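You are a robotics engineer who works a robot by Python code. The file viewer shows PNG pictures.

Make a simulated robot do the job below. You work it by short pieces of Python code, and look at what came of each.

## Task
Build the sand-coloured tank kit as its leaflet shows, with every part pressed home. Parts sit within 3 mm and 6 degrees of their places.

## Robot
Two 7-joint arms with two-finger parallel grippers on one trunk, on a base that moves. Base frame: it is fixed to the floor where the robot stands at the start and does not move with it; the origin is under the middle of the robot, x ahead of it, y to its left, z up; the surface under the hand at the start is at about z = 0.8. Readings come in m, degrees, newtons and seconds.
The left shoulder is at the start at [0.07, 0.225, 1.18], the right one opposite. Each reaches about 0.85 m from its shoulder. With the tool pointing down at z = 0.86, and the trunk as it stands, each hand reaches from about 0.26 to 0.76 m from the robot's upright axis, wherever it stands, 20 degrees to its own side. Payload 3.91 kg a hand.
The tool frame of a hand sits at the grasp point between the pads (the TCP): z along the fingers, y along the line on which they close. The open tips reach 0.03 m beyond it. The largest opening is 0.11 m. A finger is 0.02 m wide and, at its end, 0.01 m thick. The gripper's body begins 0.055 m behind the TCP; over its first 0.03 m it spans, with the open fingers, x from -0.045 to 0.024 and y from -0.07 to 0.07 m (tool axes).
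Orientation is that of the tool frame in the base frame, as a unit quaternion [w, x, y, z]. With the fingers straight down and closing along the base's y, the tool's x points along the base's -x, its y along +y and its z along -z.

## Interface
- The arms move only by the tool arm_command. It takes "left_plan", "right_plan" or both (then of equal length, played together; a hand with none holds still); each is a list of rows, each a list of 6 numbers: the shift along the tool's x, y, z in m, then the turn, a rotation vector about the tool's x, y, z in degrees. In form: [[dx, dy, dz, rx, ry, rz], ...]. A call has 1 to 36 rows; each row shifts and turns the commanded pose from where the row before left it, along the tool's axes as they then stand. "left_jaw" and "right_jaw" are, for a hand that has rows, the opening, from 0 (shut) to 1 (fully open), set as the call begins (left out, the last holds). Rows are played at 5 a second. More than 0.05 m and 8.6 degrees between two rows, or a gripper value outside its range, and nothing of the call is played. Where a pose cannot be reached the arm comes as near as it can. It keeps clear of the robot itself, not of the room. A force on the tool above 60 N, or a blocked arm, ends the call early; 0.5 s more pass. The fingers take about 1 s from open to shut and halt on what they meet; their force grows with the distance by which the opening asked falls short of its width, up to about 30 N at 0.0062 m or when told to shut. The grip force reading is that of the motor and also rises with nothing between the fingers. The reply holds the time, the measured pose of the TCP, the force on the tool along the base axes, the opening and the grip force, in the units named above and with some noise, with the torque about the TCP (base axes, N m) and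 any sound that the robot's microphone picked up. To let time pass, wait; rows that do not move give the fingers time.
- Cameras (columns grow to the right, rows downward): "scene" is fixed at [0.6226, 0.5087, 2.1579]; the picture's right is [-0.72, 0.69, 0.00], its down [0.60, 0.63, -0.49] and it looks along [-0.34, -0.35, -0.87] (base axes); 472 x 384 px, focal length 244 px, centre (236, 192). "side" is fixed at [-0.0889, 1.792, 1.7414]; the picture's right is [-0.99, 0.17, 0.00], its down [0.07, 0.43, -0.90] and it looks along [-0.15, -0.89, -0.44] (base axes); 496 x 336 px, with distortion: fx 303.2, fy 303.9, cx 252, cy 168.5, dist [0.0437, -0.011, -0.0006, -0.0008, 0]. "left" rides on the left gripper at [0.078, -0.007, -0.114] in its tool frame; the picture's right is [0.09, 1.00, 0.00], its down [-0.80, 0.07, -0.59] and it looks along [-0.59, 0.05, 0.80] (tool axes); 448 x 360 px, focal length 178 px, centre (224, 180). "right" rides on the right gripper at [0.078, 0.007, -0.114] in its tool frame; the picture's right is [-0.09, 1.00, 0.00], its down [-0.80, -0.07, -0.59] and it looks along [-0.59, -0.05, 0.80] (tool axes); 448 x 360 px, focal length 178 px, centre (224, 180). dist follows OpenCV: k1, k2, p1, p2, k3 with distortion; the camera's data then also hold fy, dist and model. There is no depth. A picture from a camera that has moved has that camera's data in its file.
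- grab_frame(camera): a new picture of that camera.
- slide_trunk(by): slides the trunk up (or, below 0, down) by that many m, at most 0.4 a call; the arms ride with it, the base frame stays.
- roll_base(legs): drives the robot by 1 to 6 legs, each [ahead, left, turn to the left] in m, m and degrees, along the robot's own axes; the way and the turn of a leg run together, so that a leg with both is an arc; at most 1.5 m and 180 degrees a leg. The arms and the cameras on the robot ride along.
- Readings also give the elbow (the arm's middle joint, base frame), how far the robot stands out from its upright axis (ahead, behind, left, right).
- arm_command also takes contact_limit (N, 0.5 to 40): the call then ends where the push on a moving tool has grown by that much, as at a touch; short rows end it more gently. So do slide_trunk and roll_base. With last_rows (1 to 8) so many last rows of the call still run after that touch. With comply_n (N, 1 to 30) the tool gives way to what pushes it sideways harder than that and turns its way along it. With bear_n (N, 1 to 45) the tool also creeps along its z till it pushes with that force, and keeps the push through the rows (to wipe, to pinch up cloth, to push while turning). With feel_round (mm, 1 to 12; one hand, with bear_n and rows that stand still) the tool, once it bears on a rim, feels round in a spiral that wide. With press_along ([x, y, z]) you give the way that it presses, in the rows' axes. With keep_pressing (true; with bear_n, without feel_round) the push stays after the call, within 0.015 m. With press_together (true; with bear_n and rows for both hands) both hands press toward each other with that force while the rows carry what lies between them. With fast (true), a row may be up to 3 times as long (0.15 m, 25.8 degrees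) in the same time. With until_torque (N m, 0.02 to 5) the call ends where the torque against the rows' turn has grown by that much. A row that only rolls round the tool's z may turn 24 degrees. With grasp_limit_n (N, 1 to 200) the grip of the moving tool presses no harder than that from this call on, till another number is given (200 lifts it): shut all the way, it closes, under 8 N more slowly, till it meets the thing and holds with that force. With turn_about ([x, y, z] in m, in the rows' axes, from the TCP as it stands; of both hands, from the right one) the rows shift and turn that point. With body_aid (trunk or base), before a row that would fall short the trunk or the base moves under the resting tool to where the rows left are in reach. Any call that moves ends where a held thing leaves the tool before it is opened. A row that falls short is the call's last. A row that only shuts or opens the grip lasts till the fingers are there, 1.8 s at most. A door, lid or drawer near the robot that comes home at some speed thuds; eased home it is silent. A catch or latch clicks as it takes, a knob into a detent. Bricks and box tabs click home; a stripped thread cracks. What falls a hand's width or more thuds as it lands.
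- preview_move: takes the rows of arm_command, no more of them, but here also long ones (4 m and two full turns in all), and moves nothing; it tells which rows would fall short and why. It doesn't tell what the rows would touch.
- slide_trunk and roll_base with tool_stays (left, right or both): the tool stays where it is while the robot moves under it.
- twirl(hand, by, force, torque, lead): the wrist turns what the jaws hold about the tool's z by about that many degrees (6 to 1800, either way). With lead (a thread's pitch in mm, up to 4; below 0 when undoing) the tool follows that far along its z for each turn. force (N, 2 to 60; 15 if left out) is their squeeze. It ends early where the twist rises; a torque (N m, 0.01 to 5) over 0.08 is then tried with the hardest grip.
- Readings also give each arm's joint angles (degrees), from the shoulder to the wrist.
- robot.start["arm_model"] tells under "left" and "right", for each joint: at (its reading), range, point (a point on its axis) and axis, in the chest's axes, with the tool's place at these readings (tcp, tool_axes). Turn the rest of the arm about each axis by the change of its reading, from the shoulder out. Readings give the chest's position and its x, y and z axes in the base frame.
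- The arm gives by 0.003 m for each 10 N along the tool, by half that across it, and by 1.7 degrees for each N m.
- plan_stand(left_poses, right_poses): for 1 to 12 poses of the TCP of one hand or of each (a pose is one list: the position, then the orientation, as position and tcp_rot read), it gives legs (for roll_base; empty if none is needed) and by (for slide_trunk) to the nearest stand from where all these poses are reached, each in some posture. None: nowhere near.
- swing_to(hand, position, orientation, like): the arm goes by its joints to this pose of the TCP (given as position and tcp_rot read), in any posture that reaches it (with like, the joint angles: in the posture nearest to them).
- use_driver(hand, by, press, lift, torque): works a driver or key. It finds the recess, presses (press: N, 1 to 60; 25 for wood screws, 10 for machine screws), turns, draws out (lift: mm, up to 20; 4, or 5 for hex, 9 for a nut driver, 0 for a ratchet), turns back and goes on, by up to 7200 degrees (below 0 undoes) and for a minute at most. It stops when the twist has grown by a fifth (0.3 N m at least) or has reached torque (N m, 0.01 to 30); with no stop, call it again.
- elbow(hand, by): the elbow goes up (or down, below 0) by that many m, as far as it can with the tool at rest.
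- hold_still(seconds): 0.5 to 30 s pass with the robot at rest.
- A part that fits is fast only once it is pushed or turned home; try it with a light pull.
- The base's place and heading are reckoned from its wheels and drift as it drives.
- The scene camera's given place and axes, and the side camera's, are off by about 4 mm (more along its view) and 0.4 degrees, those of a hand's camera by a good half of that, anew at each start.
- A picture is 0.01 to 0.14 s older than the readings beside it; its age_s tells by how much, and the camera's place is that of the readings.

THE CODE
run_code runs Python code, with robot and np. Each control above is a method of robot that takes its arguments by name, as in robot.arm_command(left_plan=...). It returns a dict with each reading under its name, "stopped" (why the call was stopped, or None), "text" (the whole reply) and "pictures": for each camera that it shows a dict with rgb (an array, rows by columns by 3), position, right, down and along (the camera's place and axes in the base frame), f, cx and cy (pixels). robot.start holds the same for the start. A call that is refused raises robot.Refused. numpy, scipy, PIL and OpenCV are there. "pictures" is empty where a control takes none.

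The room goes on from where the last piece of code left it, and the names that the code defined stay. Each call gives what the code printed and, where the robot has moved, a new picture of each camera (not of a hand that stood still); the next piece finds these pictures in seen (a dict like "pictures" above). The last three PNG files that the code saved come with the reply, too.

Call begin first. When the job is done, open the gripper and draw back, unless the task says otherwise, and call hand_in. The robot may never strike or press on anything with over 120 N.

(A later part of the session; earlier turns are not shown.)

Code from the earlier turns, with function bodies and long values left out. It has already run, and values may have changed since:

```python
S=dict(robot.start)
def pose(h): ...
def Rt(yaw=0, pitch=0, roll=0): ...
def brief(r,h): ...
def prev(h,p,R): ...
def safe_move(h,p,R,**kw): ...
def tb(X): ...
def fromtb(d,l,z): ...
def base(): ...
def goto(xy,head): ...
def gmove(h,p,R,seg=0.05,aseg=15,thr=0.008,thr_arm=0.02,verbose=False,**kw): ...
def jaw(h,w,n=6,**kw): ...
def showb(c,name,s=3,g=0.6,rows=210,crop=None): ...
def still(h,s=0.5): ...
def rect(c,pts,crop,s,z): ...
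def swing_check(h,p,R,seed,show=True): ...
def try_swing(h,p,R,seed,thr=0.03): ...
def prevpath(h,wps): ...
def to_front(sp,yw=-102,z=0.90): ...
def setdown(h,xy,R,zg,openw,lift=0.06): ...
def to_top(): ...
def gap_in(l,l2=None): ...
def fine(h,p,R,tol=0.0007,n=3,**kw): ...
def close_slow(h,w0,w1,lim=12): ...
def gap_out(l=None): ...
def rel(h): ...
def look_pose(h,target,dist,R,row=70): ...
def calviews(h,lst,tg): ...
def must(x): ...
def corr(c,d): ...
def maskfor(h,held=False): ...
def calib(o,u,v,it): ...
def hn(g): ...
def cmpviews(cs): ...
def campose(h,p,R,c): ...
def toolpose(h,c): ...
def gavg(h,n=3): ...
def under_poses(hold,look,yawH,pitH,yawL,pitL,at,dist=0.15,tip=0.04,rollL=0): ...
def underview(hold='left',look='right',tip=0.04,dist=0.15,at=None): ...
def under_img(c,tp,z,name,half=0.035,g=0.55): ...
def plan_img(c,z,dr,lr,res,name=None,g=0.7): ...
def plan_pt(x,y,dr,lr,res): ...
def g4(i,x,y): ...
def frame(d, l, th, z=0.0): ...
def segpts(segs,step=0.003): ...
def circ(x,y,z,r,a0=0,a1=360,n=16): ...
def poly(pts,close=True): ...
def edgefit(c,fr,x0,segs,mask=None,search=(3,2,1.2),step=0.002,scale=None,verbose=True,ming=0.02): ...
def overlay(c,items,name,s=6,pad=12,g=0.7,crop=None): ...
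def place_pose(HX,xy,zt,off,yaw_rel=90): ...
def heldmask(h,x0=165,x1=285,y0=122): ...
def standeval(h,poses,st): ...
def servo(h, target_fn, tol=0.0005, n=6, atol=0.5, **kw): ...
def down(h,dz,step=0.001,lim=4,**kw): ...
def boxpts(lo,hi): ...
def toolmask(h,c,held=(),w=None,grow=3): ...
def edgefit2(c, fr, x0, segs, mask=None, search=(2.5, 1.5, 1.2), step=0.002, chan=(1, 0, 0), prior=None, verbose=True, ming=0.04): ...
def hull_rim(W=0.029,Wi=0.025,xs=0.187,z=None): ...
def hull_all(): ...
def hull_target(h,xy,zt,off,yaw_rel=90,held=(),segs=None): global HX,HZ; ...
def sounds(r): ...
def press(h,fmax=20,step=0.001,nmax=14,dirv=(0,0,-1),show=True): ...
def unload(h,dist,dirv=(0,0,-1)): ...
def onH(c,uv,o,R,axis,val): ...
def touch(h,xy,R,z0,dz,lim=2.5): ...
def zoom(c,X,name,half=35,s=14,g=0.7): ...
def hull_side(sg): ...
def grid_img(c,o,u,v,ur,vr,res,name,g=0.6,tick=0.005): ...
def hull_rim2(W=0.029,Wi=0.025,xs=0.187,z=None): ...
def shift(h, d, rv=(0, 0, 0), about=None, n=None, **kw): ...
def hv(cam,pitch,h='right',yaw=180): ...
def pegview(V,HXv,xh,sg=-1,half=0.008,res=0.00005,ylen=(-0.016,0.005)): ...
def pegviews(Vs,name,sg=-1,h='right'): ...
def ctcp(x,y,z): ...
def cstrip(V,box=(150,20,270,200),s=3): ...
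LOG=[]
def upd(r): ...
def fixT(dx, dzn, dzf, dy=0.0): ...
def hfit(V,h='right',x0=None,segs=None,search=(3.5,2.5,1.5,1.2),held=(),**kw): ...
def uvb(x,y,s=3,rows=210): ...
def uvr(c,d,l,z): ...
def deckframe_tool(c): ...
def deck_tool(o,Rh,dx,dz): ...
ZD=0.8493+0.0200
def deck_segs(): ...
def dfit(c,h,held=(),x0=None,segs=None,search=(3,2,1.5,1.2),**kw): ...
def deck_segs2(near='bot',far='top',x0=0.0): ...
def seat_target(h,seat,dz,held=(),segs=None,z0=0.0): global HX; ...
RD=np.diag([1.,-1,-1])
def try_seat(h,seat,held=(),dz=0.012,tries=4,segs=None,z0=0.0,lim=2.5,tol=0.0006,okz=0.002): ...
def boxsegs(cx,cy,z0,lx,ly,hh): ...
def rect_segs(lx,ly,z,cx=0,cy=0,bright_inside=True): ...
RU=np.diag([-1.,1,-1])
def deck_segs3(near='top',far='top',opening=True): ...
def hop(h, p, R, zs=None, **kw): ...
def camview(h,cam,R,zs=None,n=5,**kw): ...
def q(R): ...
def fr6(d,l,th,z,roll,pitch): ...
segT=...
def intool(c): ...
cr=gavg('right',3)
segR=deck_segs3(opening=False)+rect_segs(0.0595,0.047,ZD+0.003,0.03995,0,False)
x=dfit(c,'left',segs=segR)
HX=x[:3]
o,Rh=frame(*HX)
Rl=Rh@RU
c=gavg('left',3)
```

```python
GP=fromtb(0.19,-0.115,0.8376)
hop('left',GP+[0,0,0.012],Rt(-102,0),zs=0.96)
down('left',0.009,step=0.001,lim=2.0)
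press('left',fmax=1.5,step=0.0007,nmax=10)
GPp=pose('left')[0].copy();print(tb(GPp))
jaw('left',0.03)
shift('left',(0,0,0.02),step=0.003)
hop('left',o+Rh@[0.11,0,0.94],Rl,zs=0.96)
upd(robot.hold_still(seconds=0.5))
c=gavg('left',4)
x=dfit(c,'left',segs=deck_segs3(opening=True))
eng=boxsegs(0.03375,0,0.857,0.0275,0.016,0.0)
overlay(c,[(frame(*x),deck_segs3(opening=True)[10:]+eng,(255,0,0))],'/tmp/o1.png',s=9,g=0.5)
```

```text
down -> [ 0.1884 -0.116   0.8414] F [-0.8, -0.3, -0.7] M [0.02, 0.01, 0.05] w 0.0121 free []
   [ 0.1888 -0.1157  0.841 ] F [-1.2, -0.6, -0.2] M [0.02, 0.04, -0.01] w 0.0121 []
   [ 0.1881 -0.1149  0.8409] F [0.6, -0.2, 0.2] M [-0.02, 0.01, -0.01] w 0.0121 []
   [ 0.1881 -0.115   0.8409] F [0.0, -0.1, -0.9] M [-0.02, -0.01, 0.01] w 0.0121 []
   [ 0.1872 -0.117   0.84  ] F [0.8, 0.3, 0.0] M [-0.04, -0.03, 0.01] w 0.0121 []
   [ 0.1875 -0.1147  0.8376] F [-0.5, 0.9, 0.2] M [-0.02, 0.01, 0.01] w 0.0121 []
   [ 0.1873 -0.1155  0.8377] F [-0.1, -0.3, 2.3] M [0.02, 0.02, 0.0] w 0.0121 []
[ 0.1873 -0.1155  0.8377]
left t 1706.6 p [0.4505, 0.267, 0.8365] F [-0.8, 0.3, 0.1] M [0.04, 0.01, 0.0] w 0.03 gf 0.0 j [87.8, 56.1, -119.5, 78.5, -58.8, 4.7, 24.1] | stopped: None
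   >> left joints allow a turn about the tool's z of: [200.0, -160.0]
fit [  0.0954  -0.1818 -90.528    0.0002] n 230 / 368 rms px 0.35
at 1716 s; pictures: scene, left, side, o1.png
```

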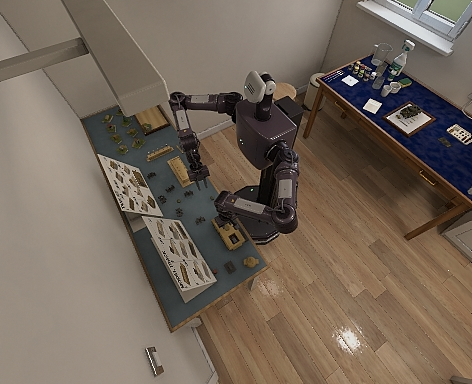

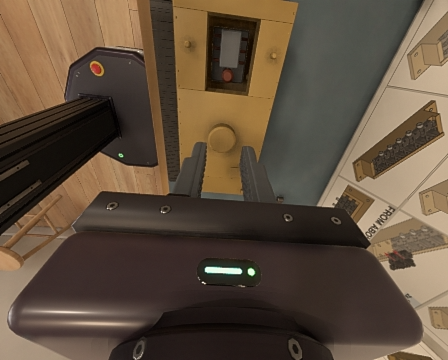

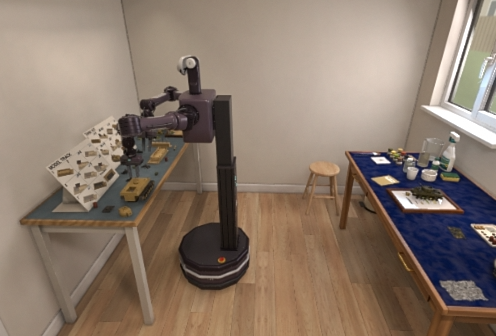

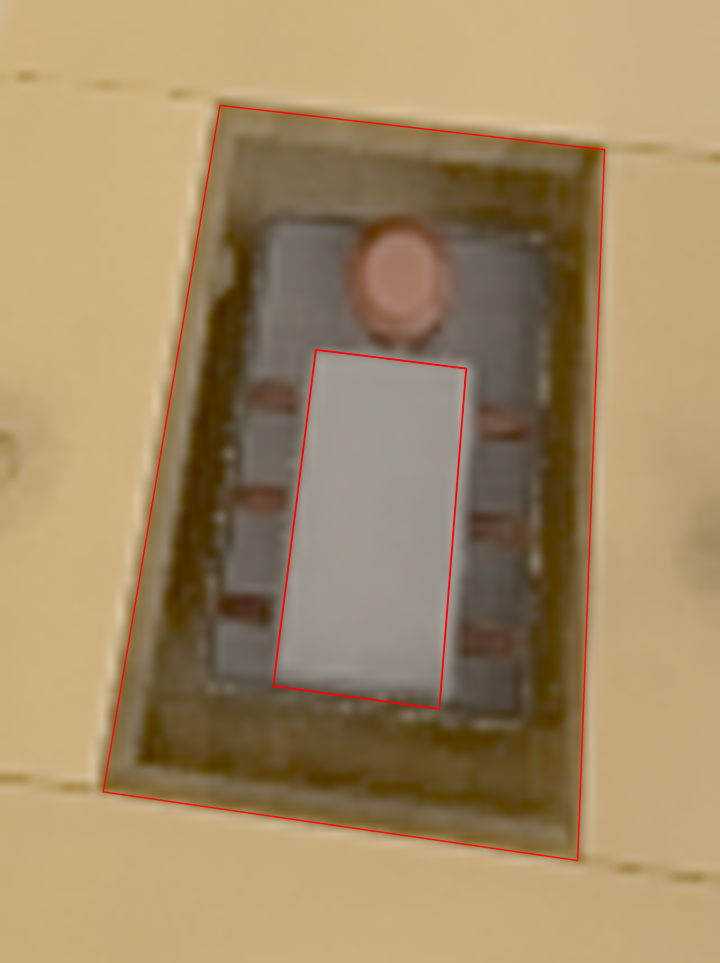

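```python
HX=np.array([0.0946,-0.182,-90.2]);o,Rh=frame(*HX);hd=np.degrees(np.arctan2(Rh[1,0],Rh[0,0]))
R35=Rt(hd,35);RC=Rt(hd+180,18)
Lp=[list(o+Rh@[0.035,0,0.887])+q(R35), list(o+Rh@[-0.0117,-0.060,0.8441])+q(R35)]
Rp=[list(o+Rh@[0.1116,0,0.9005])+q(Rh@RD), list(fromtb(0.21,-0.29,0.857))+q(Rh@RD), list(o+Rh@[0.105,-0.0478,0.8255]-0.03*RC[:,2])+q(RC)]
print(robot.plan_stand(left_poses=Lp,right_poses=Rp)['text'])
print(robot.plan_stand(left_poses=Lp,right_poses=[Rp[0],Rp[2]])['text'])
print(base(), tb([*base()[:2],0.8]))
print(S.keys())
```

```text
legs: [[0.075, 0.15, 0.0]]
by: 0.0
legs: [[0.075, 0.075, 0.0]]
by: 0.0
[ -0.1204  -0.0197 -12.4   ] [-0.3104 -0.5131  0.8   ]
dict_keys(['stopped', 'text', 'time_s', 'left_position', 'left_tcp_rot', 'left_force', 'left_moment', 'left_grip_width', 'left_grip_force', 'left_joint angles', 'left_elbow', 'right_position', 'right_tcp_rot', 'right_force', 'right_moment', 'right_grip_width', 'right_grip_force', 'right_joint angles', 'right_elbow', 'trunk travel left (down, up)', 'robot x, y, heading', 'stands out', 'chest position', 'chest axes', 'pictures', 'arm_model', "left joints allow a turn about the tool's z of", "right joints allow a turn about the tool's z of", 'stopped in row 23 (left hand)', 'left_mean force', 'right_mean force', 'stopped in row 1 (left hand)', 'stopped in row 12 (left hand)', 'stopped in row 15 (left hand)', 'stopped in row 13 (left hand)', 'stopped in row 14 (left hand)', 'stopped in row 5 (left hand)', 'stopped in row 16 (left hand)', 'stopped in row 6 (left hand)', 'stopped in row 11 (left hand)', 'heard', 'stopped in row 10 (left hand)', 'stopped in row 9 (left hand)', 'stopped in row 19 (left hand)', 'stopped in row 12 (right hand)', 'stopped in row 13 (right hand)', 'stopped in row 9 (right hand)',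 'stopped in row 6 (right hand)', 'stopped in row 15 (right hand)', 'stopped in row 3 (left hand)'])
at 1716 s; pictures: scene, side
```

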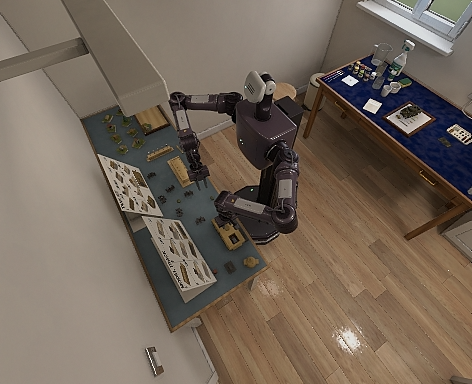

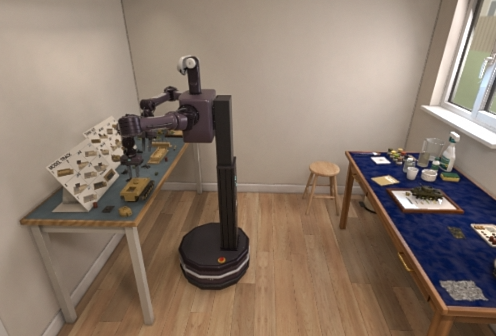

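```python
hop('left',pose('left')[0]*[1,1,0]+[0,0,1.0],Rl,zs=1.0)
goto(fromtb(-0.296,-0.345,0),-12.4)
print(tb(pose('left')[0]),tb(pose('right')[0]))
R35=Rt(hd,35)
Lp=[list(o+Rh@[0.035,0,0.887])+q(R35), list(o+Rh@[-0.0117,-0.060,0.8441])+q(R35)]
print(robot.plan_stand(left_poses=Lp,right_poses=Rp)['text'])
must(gmove('right',fromtb(0.10,-0.48,1.0),Rt(hd+180,10)))
hop('left',o+Rh@[0.07,0,0.95],Rl,zs=1.0)
upd(robot.hold_still(seconds=0.5))
c=gavg('left',4)
x=dfit(c,'left',segs=deck_segs3(opening=True),search=(5,3,2,1.2))
overlay(c,[(frame(*x),deck_segs3(opening=True)+eng,(255,0,0))],'/tmp/o1.png',s=6,g=0.5)
```

```text
base [ -0.0692   0.1406 -12.7   ] [-0.2937 -0.3457  0.8   ] None
left t 1720.0 p [0.3731, 0.2763, 0.9989] F [1.3, 0.1, -0.2] M [0.01, -0.02, 0.0] w 0.03 gf 0.1 j [117.0, 53.8, -120.1, 122.4, -75.0, 8.9, 66.2] | stopped: None
right t 1720.0 p [0.3225, 0.0237, 0.999] F [0.0, 0.0, -0.5] M [0.0, 0.0, 0.0] w 0.0297 gf 0.1 j [90.5, 39.3, -92.0, 118.1, -68.2, 0.2, 88.4] | stopped: None
[ 0.1107 -0.1209  0.9989] [ 0.1137 -0.3785  0.999 ]
legs: []
by: -0.1
[ 0.1001 -0.4801  1.0008] [106.7, 48.7, -105.8, 123.3, -71.9, 9.9, 74.8] {'h0': 0.221, 'h1': 0.241, 'h2': 0.274, 'wrist': 0.288} elbow [-0.0232 -0.7806  1.3003] F [-0.2, 0.7, -0.1]
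fit [  0.0958  -0.1832 -90.769    0.0006] n 298 / 368 rms px 0.23
at 1728 s; pictures: scene, right, left, side, o1.png
```

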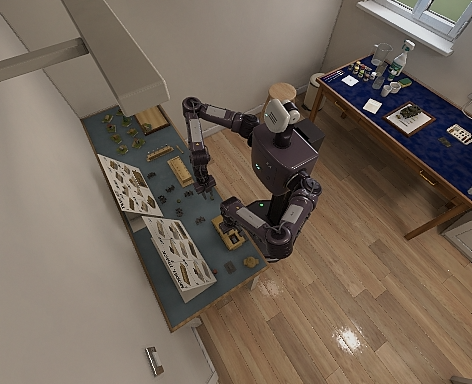

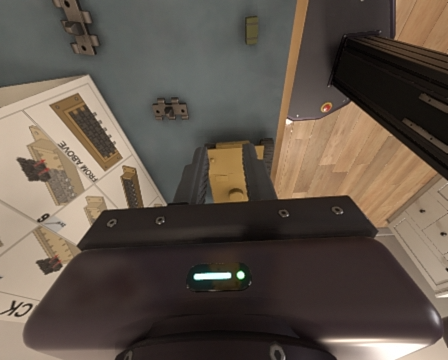

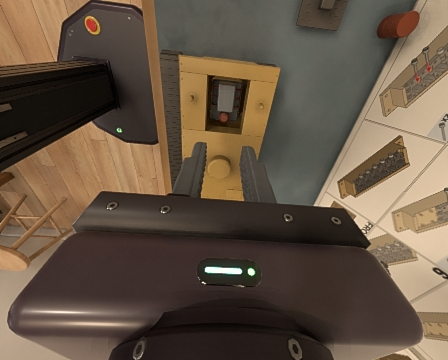

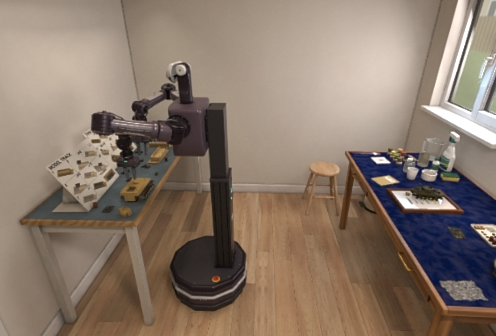

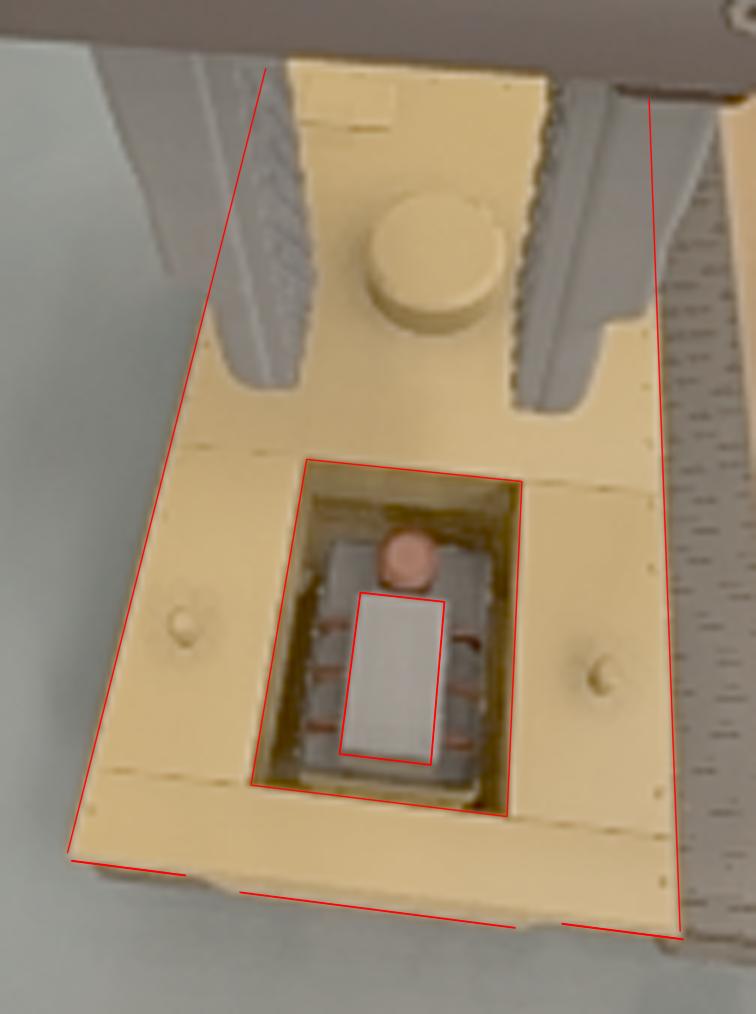

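```python
HX=x[:3].copy();o,Rh=frame(*HX);hd=np.degrees(np.arctan2(Rh[1,0],Rh[0,0]))
print(S['trunk travel left (down, up)'],S['chest position'])
for p_ in Lp: print('L',robot.plan_stand(left_poses=[p_])['text'].replace('\n',' '))
for p_ in Rp: print('R',robot.plan_stand(right_poses=[p_])['text'].replace('\n',' '))
for d_ in (0.20,0.21):
  for l_ in (-0.29,-0.32):
    print(d_,l_,robot.plan_stand(right_poses=[list(fromtb(d_,l_,0.855))+q(Rh@RD)])['text'].replace('\n',' '))
```

```text
[-0.743, 0.197] [-0.0646, 0.1413, 1.2507]
L legs: [] by: 0.0
L legs: [] by: 0.0
R legs: [[0.0, 0.075, 0.0]] by: 0.0
R legs: [] by: -0.1
R legs: [] by: 0.0
0.2 -0.29 legs: [] by: -0.1
0.2 -0.32 legs: [] by: 0.0
0.21 -0.29 legs: [] by: -0.1
0.21 -0.32 legs: [] by: -0.1
at 1728 s; pictures: scene, side
```

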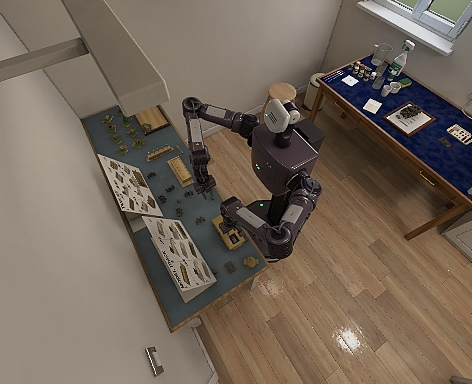

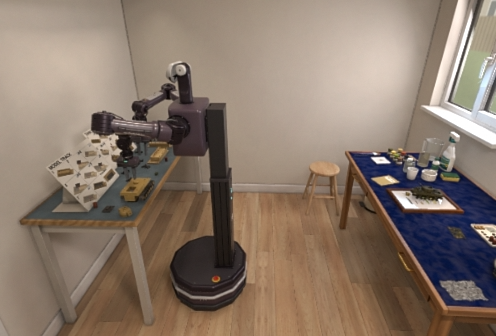

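```python
R35=Rt(hd,35)
jaw('left',0.003,n=8)
corner=np.array([0.043,0,0.857])
PL=o+Rh@corner-0.01*R35[:,0]-0.03*R35[:,2]
print(Rh.T@(PL-o))
must(gmove('left',PL-0.07*R35[:,2]+[0,0,0.02],R35))
print(prev('right',o+Rh@[0.1116,0,0.95],Rh@RD)['text'])
print(prev('right',o+Rh@[0.1116,0,0.9005],Rh@RD)['text'])
for p_ in Rp: print('R',robot.plan_stand(right_poses=[p_])['text'].replace('\n',' '))
```

```text
left t 1730.8 p [0.331, 0.1521, 0.9497] F [-0.3, -0.1, 0.1] M [0.0, 0.02, -0.01] w 0.0046 gf 0.1 j [108.8, 28.3, -117.7, 118.2, -66.5, 5.9, 87.5] | stopped: None
   >> left joints allow a turn about the tool's z of: [270.0, -90.0]
[0.034  0.     0.8873]
[ 0.0959 -0.1782  0.9641] [105.2, 71.9, -120.9, 123.1, -46.7, 17.7, 52.4] {'h0': 0.206, 'h1': 0.206, 'h3': 0.241, 'h2': 0.244} elbow [-0.112   0.1618  1.2664] F [-0.6, 0.5, -0.2]
every row is in reach
every row is in reach
R legs: [] by: 0.0
R legs: [] by: -0.1
R legs: [] by: 0.0
at 1734 s; pictures: scene, left, side
```

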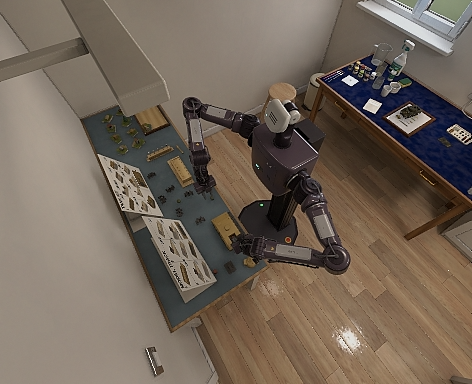

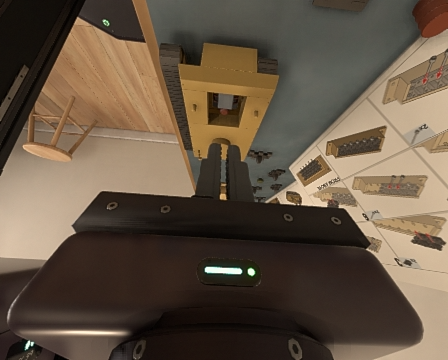

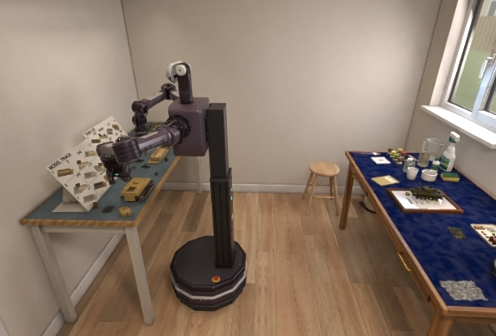

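```python
jaw('right',0.046)
Rr=Rh@RD
hop('right',o+Rh@[0.1116,0,0.925],Rr,zs=0.98)
upd(robot.hold_still(seconds=0.5))
c=gavg('right',4)
xr=dfit(c,'right',segs=deck_segs2('top','top'),search=(4,3,2,1.2))
oR,RR=frame(*xr);print(RR.T@(c['tool'][0]-oR))
overlay(c,[((oR,RR),deck_segs2('top','top')+circ(0.1116,0,ZD+0.012,0.01475),(255,0,0))],'/tmp/o1.png',s=4,g=0.6)
```

```text
right t 1736.0 p [0.2889, -0.0724, 1.0002] F [0.6, -0.1, -0.8] M [0.04, 0.0, 0.02] w 0.0459 gf 0.0 j [106.2, 48.6, -106.1, 123.1, -71.6, 9.4, 74.6] | stopped: None
   >> right joints allow a turn about the tool's z of: [100.0, -250.0]
fit [  0.0959  -0.1826 -90.6419  -0.0017] n 218 / 360 rms px 0.29
[0.1099 0.0012 0.925 ]
at 1742 s; pictures: scene, right, side, o1.png
```

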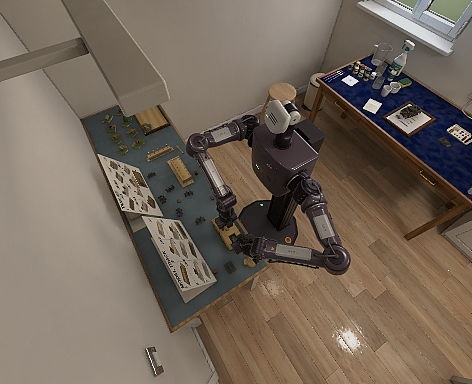

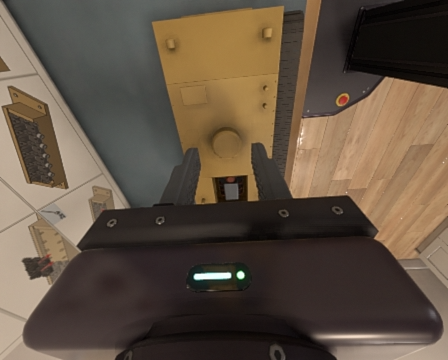

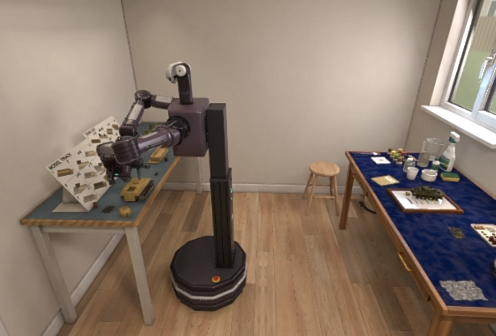

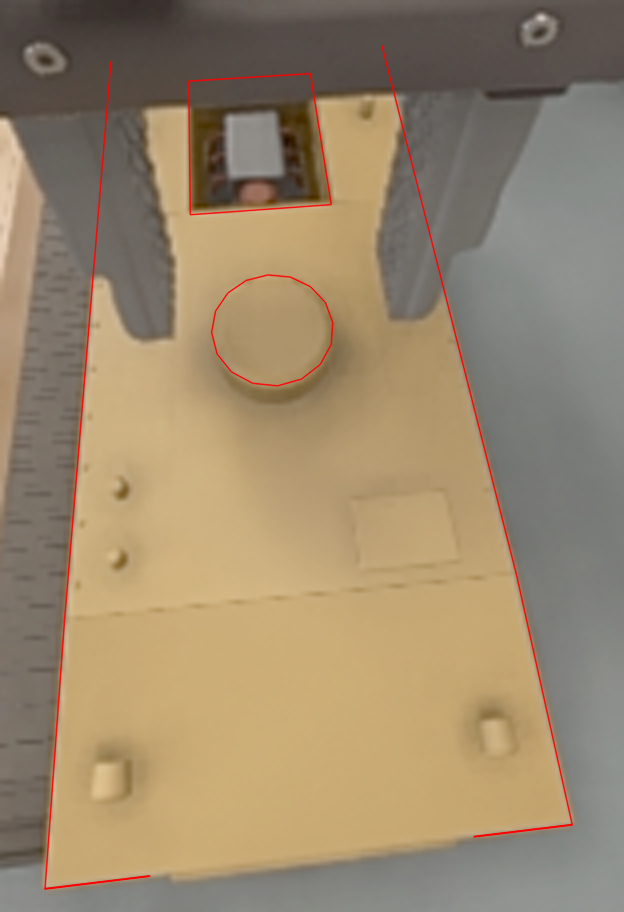

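```python
fine('right',oR+RR@[0.1116,0,0.912]-[0,0,xr[3]],RR@RD,step=0.004)
down('right',0.012,step=0.001,lim=2.5)
jaw('right',0.0,n=8,grasp_limit_n=10)
jaw('right',0.0,n=4,grasp_limit_n=200)
still('right')
t=prev('left',PL,R35)['text'];print(t)
must(safe_move('left',PL-0.05*R35[:,2],R35,quiet=True,step=0.01,contact_limit=3))
upd(robot.hold_still(seconds=0.5))
c=gavg('left',3);showb(c,'/tmp/b1.png')
```

```text
at [ 0.095  -0.2954  0.9134] err [ 0.1 -1.3  1.4] [-0.1 -0.1 -0. ]
down -> [ 0.0951 -0.2933  0.9009] F [-1.0, -1.2, 0.2] M [0.02, -0.01, -0.01] w 0.0459 free []
right t 1750.7 p [0.3216, 0.1111, 0.9011] F [-0.8, 0.3, 2.1] M [-0.04, 0.01, -0.04] w 0.0294 gf 7.7 j [99.2, 0.5, -115.0, 96.8, -64.3, 5.8, 95.5] | stopped: None
   >> right joints allow a turn about the tool's z of: [80.0, -180.0]
right t 1751.6 p [0.3202, 0.1107, 0.9002] F [0.7, 0.5, 0.5] M [-0.09, -0.1, 0.04] w 0.0286 gf 28.7 j [99.2, 0.8, -115.0, 97.4, -64.1, 5.2, 95.8] | stopped: None
   >> right joints allow a turn about the tool's z of: [80.0, -180.0]
  still right [ 0.0936 -0.294   0.9002] F [-0.9, 0.9, 1.9] M [-0.07, -0.03, 0.02] w 0.0286
every row is in reach
at 1754 s; pictures: scene, right, left, side, b1.png
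```

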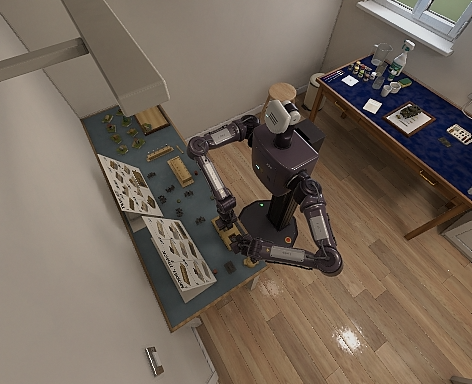

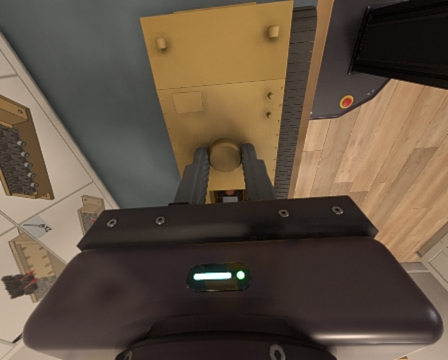

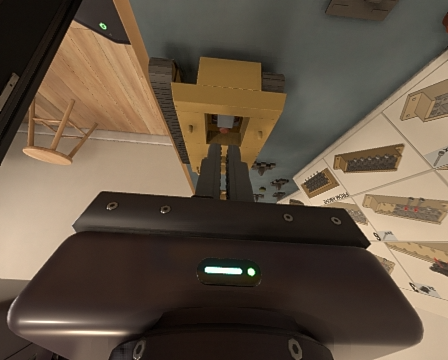

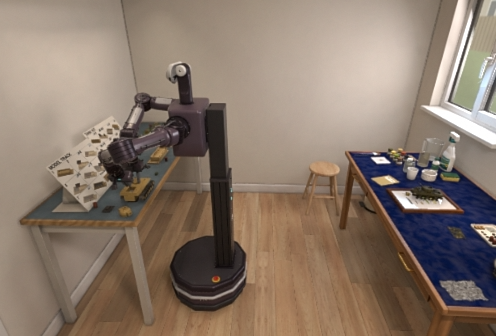

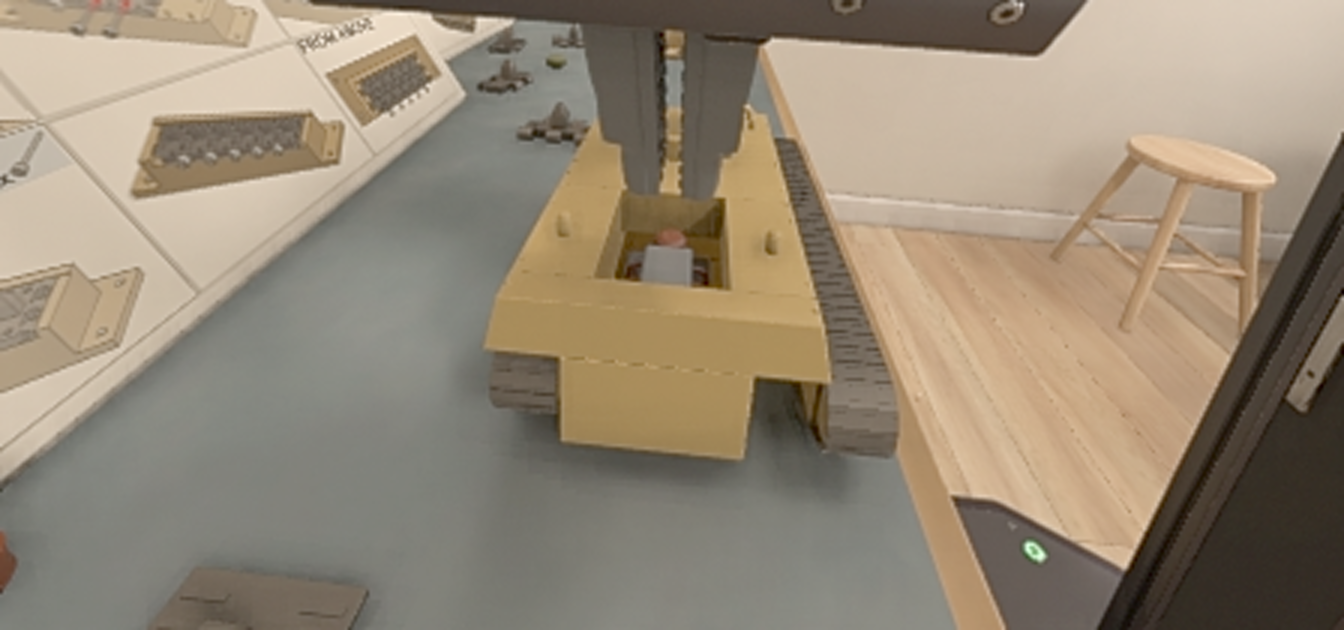

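```python
xl=dfit(c,'left',segs=deck_segs3('bot','bot',opening=True),search=(3,2,1.2))
oL,RL_=frame(*xl)
PL=oL-[0,0,xl[3]]+RL_@corner-0.01*R35[:,0]-0.03*R35[:,2]
r=must(safe_move('left',PL+[0,0,0.006],R35,quiet=True,step=0.003,contact_limit=3))
print(RL_.T@(pose('left')[0]+0.01*R35[:,0]+0.03*R35[:,2]-oL))
down('left',0.010,step=0.001,lim=3)
print(RL_.T@(pose('left')[0]+0.01*R35[:,0]+0.03*R35[:,2]-oL))
totL=press('left',fmax=18,step=0.001,nmax=10)
still('right')
c=gavg('left',3);showb(c,'/tmp/b1.png')
```

```text
fit [  0.094   -0.1844 -90.5787  -0.0011] n 231 / 402 rms px 0.2
[0.0436 0.0018 0.8658]
down -> [ 0.0938 -0.2161  0.8886] F [0.0, 0.4, 0.4] M [0.0, 0.0, -0.01] w 0.0046 STOP []
[0.0408 0.0001 0.8594]
   [ 0.0932 -0.2174  0.8877] F [-0.8, -0.6, 3.7] M [-0.04, 0.01, 0.03] w 0.0045 []
   [ 0.0934 -0.2175  0.8876] F [-1.3, 0.2, 6.7] M [-0.02, 0.05, 0.01] w 0.0045 []
   [ 0.0934 -0.2175  0.8875] F [0.9, 0.5, 9.8] M [-0.08, 0.01, 0.0] w 0.0046 []
   [ 0.0936 -0.2175  0.8874] F [-1.6, 1.3, 12.4] M [-0.02, 0.08, -0.04] w 0.0046 []
   [ 0.0936 -0.2176  0.8874] F [-0.6, 1.1, 11.7] M [-0.08, 0.03, -0.02] w 0.0046 []
   [ 0.0937 -0.2176  0.8873] F [0.1, 1.7, 14.3] M [-0.06, 0.07, -0.01] w 0.0046 []
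   [ 0.0937 -0.2176  0.8872] F [-1.3, 2.1, 16.4] M [-0.08, 0.11, -0.05] w 0.0046 []
   [ 0.0937 -0.2176  0.8872] F [0.2, 2.0, 18.7] M [-0.11, 0.07, 0.0] w 0.0046 []
  still right [ 0.0941 -0.2953  0.9001] F [0.3, 0.0, 0.6] M [-0.1, -0.14, -0.06] w 0.0286
at 1769 s; pictures: scene, left, side, b1.png
```

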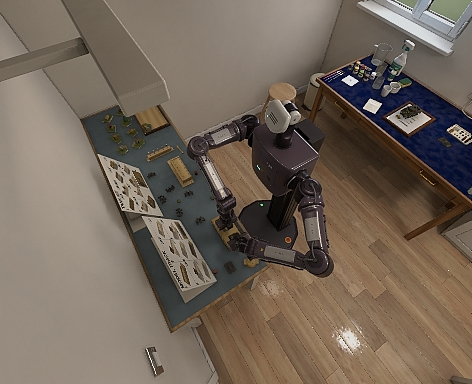

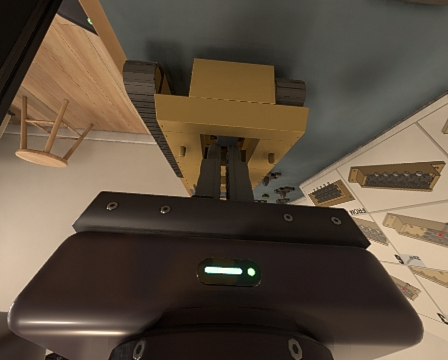

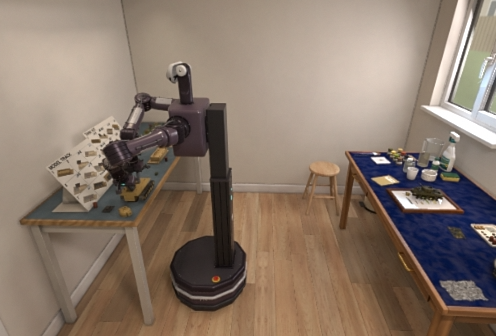

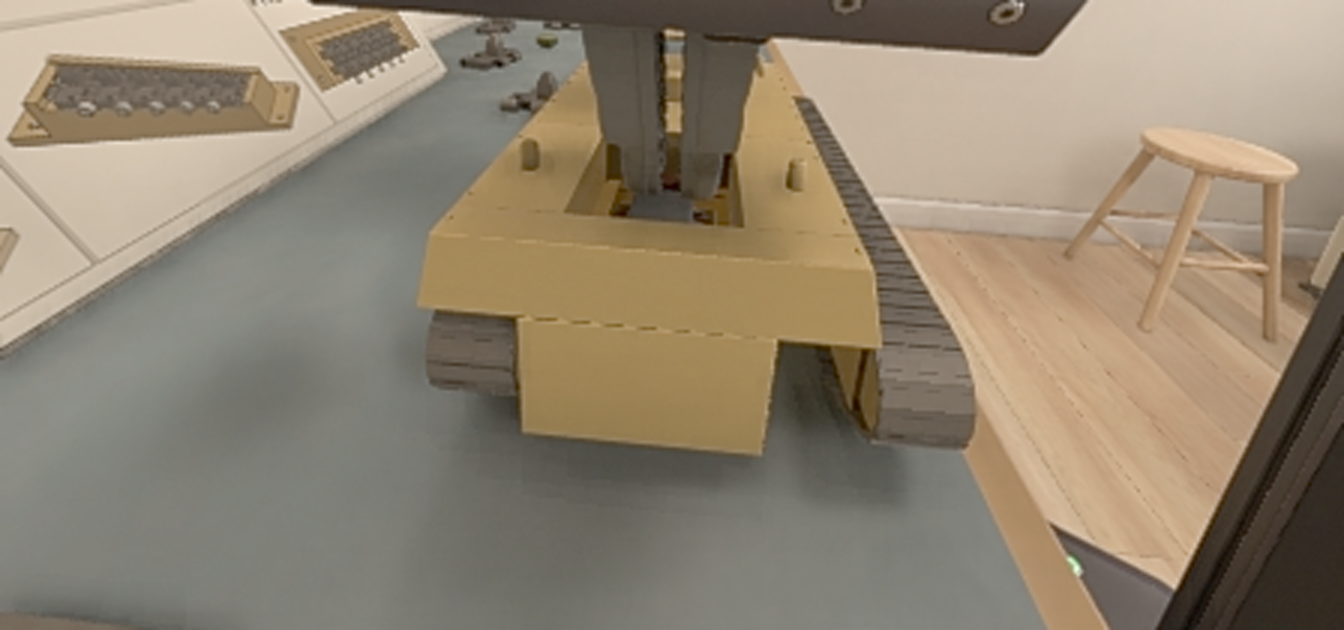

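```python
totL+=press('left',fmax=27,step=0.001,nmax=6)
z0=pose('right')[0][2];totR=0
for i in range(12):
    n0=len(LOG)
    r=upd(robot.arm_command(right_plan=[[0,0,-0.001,0,0,0]]+[[0]*6]*3));totR+=0.001
    dz=pose('right')[0][2]-z0
    print(i,'dz %.1f'%(dz*1000),'FR',r['right_force'],'MR',r['right_moment'],'FL',r['left_force'],'zL',r['left_position'][2],'w',r['right_grip_width'],r['stopped'])
    if len(LOG)>n0 or r['stopped'] or -r['right_force'][2]>14 or dz>0.003: break
c=gavg('left',3);showb(c,'/tmp/b1.png')
```

```text
[ 0.0932 -0.2178  0.8888] F [-0.9, 2.0, 20.7] M [-0.2, 0.1, -0.01] w 0.0046 []
   [ 0.0934 -0.2179  0.8888] F [-2.6, 4.0, 23.3] M [-0.13, 0.15, -0.02] w 0.0046 []
   [ 0.0935 -0.2179  0.8887] F [-2.2, 4.8, 27.2] M [-0.15, 0.12, -0.02] w 0.0046 []
0 dz 0.0 FR [3.3, -2.2, -2.3] MR [0.02, -0.13, -0.08] FL [-1.5, 3.7, 26.7] zL 0.8887 w 0.0286 None
1 dz 0.0 FR [2.7, -1.6, -5.2] MR [-0.04, -0.13, -0.09] FL [-2.7, 2.4, 25.4] zL 0.8887 w 0.0286 None
2 dz 0.0 FR [2.8, -1.4, -4.5] MR [-0.03, -0.14, -0.11] FL [-3.4, 4.0, 26.3] zL 0.887 w 0.0286 None
3 dz 0.7 FR [3.4, -1.7, -7.9] MR [-0.07, -0.15, -0.13] FL [-2.0, 3.6, 26.3] zL 0.887 w 0.0286 None
4 dz 1.2 FR [2.1, -1.1, -8.9] MR [-0.09, -0.15, -0.11] FL [-3.1, 2.3, 25.7] zL 0.8872 w 0.0286 None
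   **  heard: pop t 1777.3
5 dz 6.3 FR [0.4, 0.2, 0.0] MR [-0.01, 0.0, 0.04] FL [-2.0, 1.9, 25.8] zL 0.887 w 0.0286 None
at 1777 s; pictures: scene, right, side, b1.png
```

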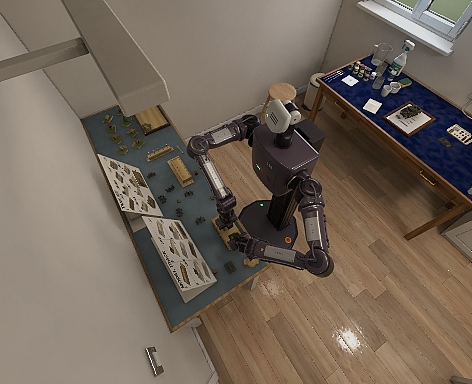

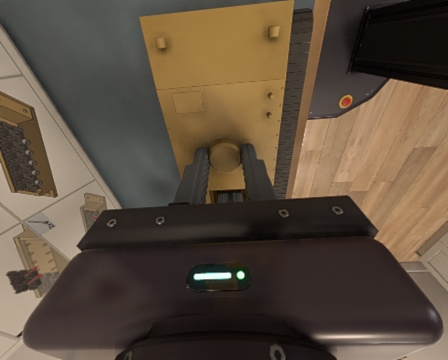

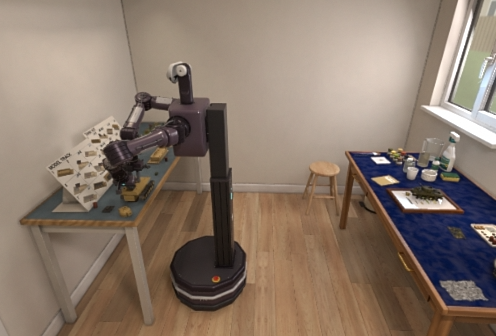

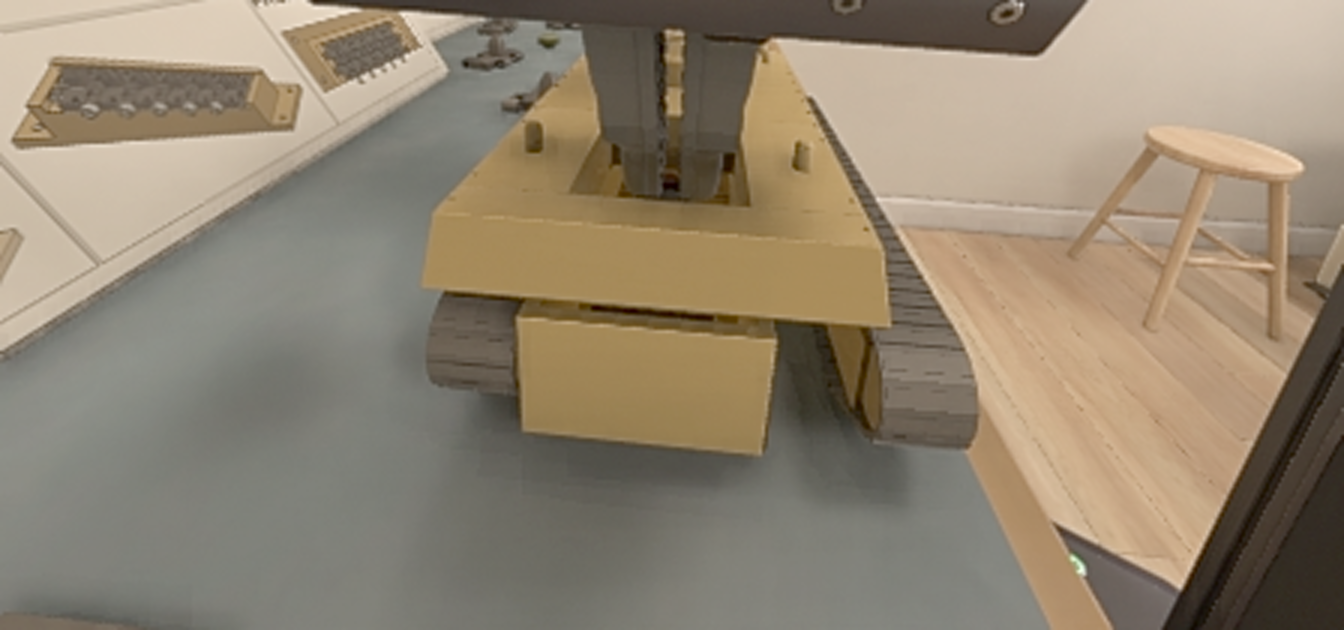

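```python
unload('left',totL/2);unload('left',totL/2+0.001)
shift('right',(0,0,0.004),step=0.001)
r=upd(robot.arm_command(left_plan=[[0,0,-0.004,0,0,0]]*20));brief(r,'left')
shift('right',(0,0,0.025),step=0.002)
still('right')
c=gavg('left',3);showb(c,'/tmp/b1.png')
print(prev('right',fromtb(0.21,-0.295,0.935),RR@RD)['text'])
print(prev('right',fromtb(0.21,-0.295,0.856),RR@RD)['text'])
```

```text
unloaded [ 0.0942 -0.2172  0.8873] F [0.4, 0.3, 13.6] []
  unloaded [ 0.0927 -0.2176  0.8883] F [0.7, -0.7, 0.4] []
left t 1785.7 p [0.3444, 0.2294, 0.9546] F [0.5, -0.6, -0.6] M [-0.01, 0.0, 0.01] w 0.0046 gf 0.2 j [103.1, 73.1, -119.8, 123.2, -46.7, 16.7, 50.3] | stopped: None
   >> left joints allow a turn about the tool's z of: [220.0, -120.0]
  still right [ 0.0957 -0.2953  0.9344] F [0.1, 0.5, -1.2] M [0.02, 0.01, -0.01] w 0.0286
every row is in reach
every row is in reach
at 1789 s; pictures: scene, right, left, side, b1.png
```

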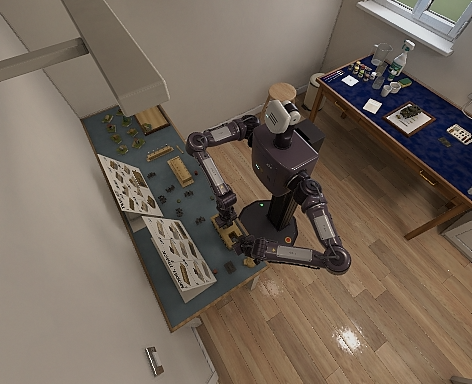

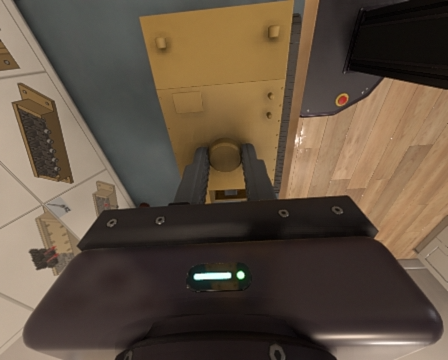

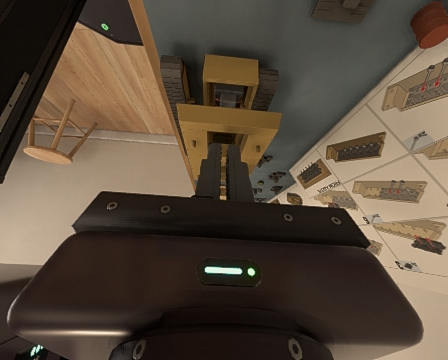

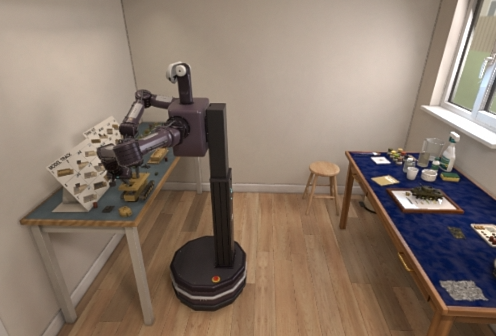

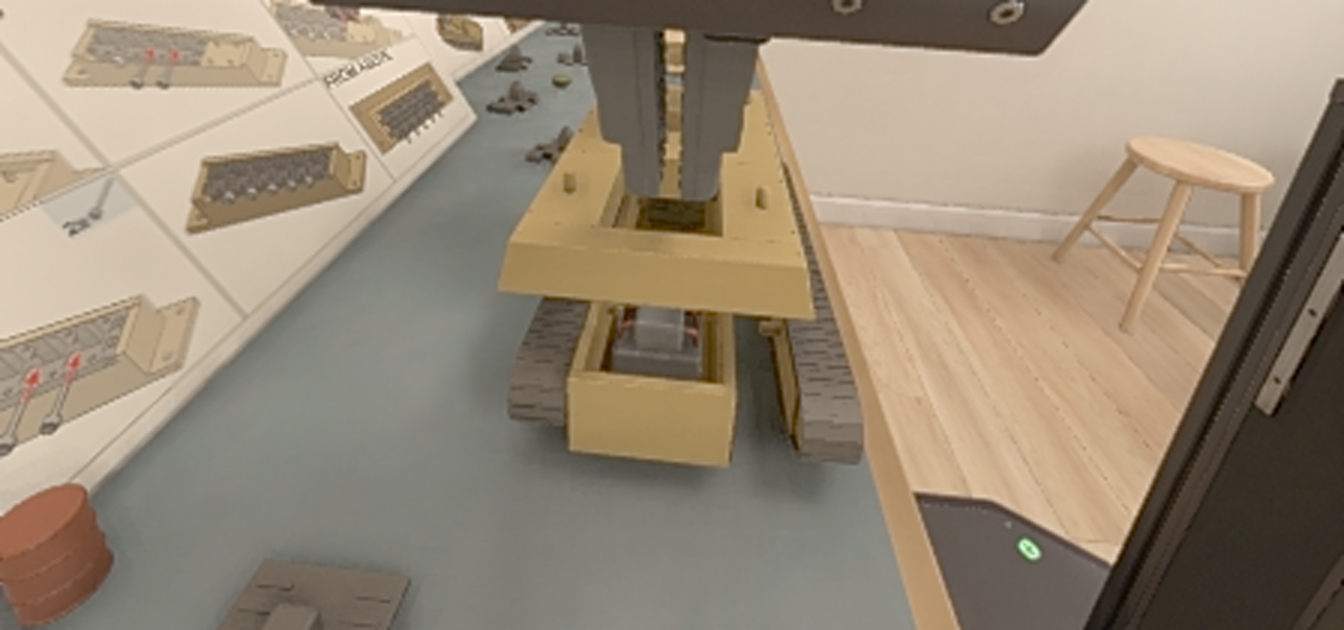

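```python
r=upd(robot.arm_command(left_plan=[[0,0,-0.01,0,0,0]]*4))
Rr=RR@RD
must(gmove('right',fromtb(0.208,-0.295,0.935),Rr,step=0.01,contact_limit=4))
must(gmove('right',fromtb(0.208,-0.295,0.872),Rr,step=0.01,contact_limit=3))
down('right',0.011,step=0.001,lim=2)
press('right',fmax=1.5,step=0.0007,nmax=12)
DP=pose('right');print(tb(DP[0]))
c=gavg('right',3);showb(c,'/tmp/b1.png')
```

```text
[ 0.2099 -0.295   0.9347] [101.5, -3.4, -116.9, 73.3, -66.3, 18.4, 78.3] {'h0': 0.091, 'h1': 0.111, 'h2': 0.145, 'wrist': 0.156} elbow [ 0.0705 -0.5339  1.2991] F [-0.1, 0.4, -1.2]
[ 0.2081 -0.2942  0.8703] [93.6, -6.5, -121.7, 67.2, -61.2, 15.0, 76.5] {'h0': 0.06, 'h1': 0.08, 'h2': 0.114, 'wrist': 0.125} elbow [ 0.0702 -0.5214  1.2622] F [-0.4, -0.6, -0.5]
down -> [ 0.2069 -0.2941  0.8619] F [0.5, 0.4, -1.1] M [0.03, 0.03, -0.01] w 0.0286 free []
   [ 0.2074 -0.2964  0.8612] F [-0.1, 0.1, -0.3] M [0.0, 0.02, -0.01] w 0.0286 []
   [ 0.2081 -0.2943  0.8594] F [-0.7, 0.2, -1.1] M [0.0, -0.02, -0.02] w 0.0286 []
   [ 0.2071 -0.2956  0.8601] F [-0.5, -0.4, -1.3] M [0.02, 0.01, -0.01] w 0.0286 []
   [ 0.2073 -0.2946  0.8589] F [-1.3, -0.7, -0.4] M [0.02, 0.0, -0.01] w 0.0286 []
   [ 0.2085 -0.2954  0.8572] F [-0.2, -0.6, 0.5] M [0.04, -0.01, 0.01] w 0.0286 []
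   [ 0.2074 -0.2958  0.8578] F [-0.1, 0.3, 0.7] M [0.15, -0.03, -0.04] w 0.0286 []
   [ 0.2087 -0.2952  0.8569] F [0.1, -0.3, 0.4] M [0.06, -0.06, 0.01] w 0.0286 []
   [ 0.2084 -0.2951  0.8567] F [0.3, -0.6, 3.7] M [0.02, -0.11, 0.01] w 0.0286 []
[ 0.2084 -0.2951  0.8567]
at 1809 s; pictures: scene, right, left, side, b1.png
```

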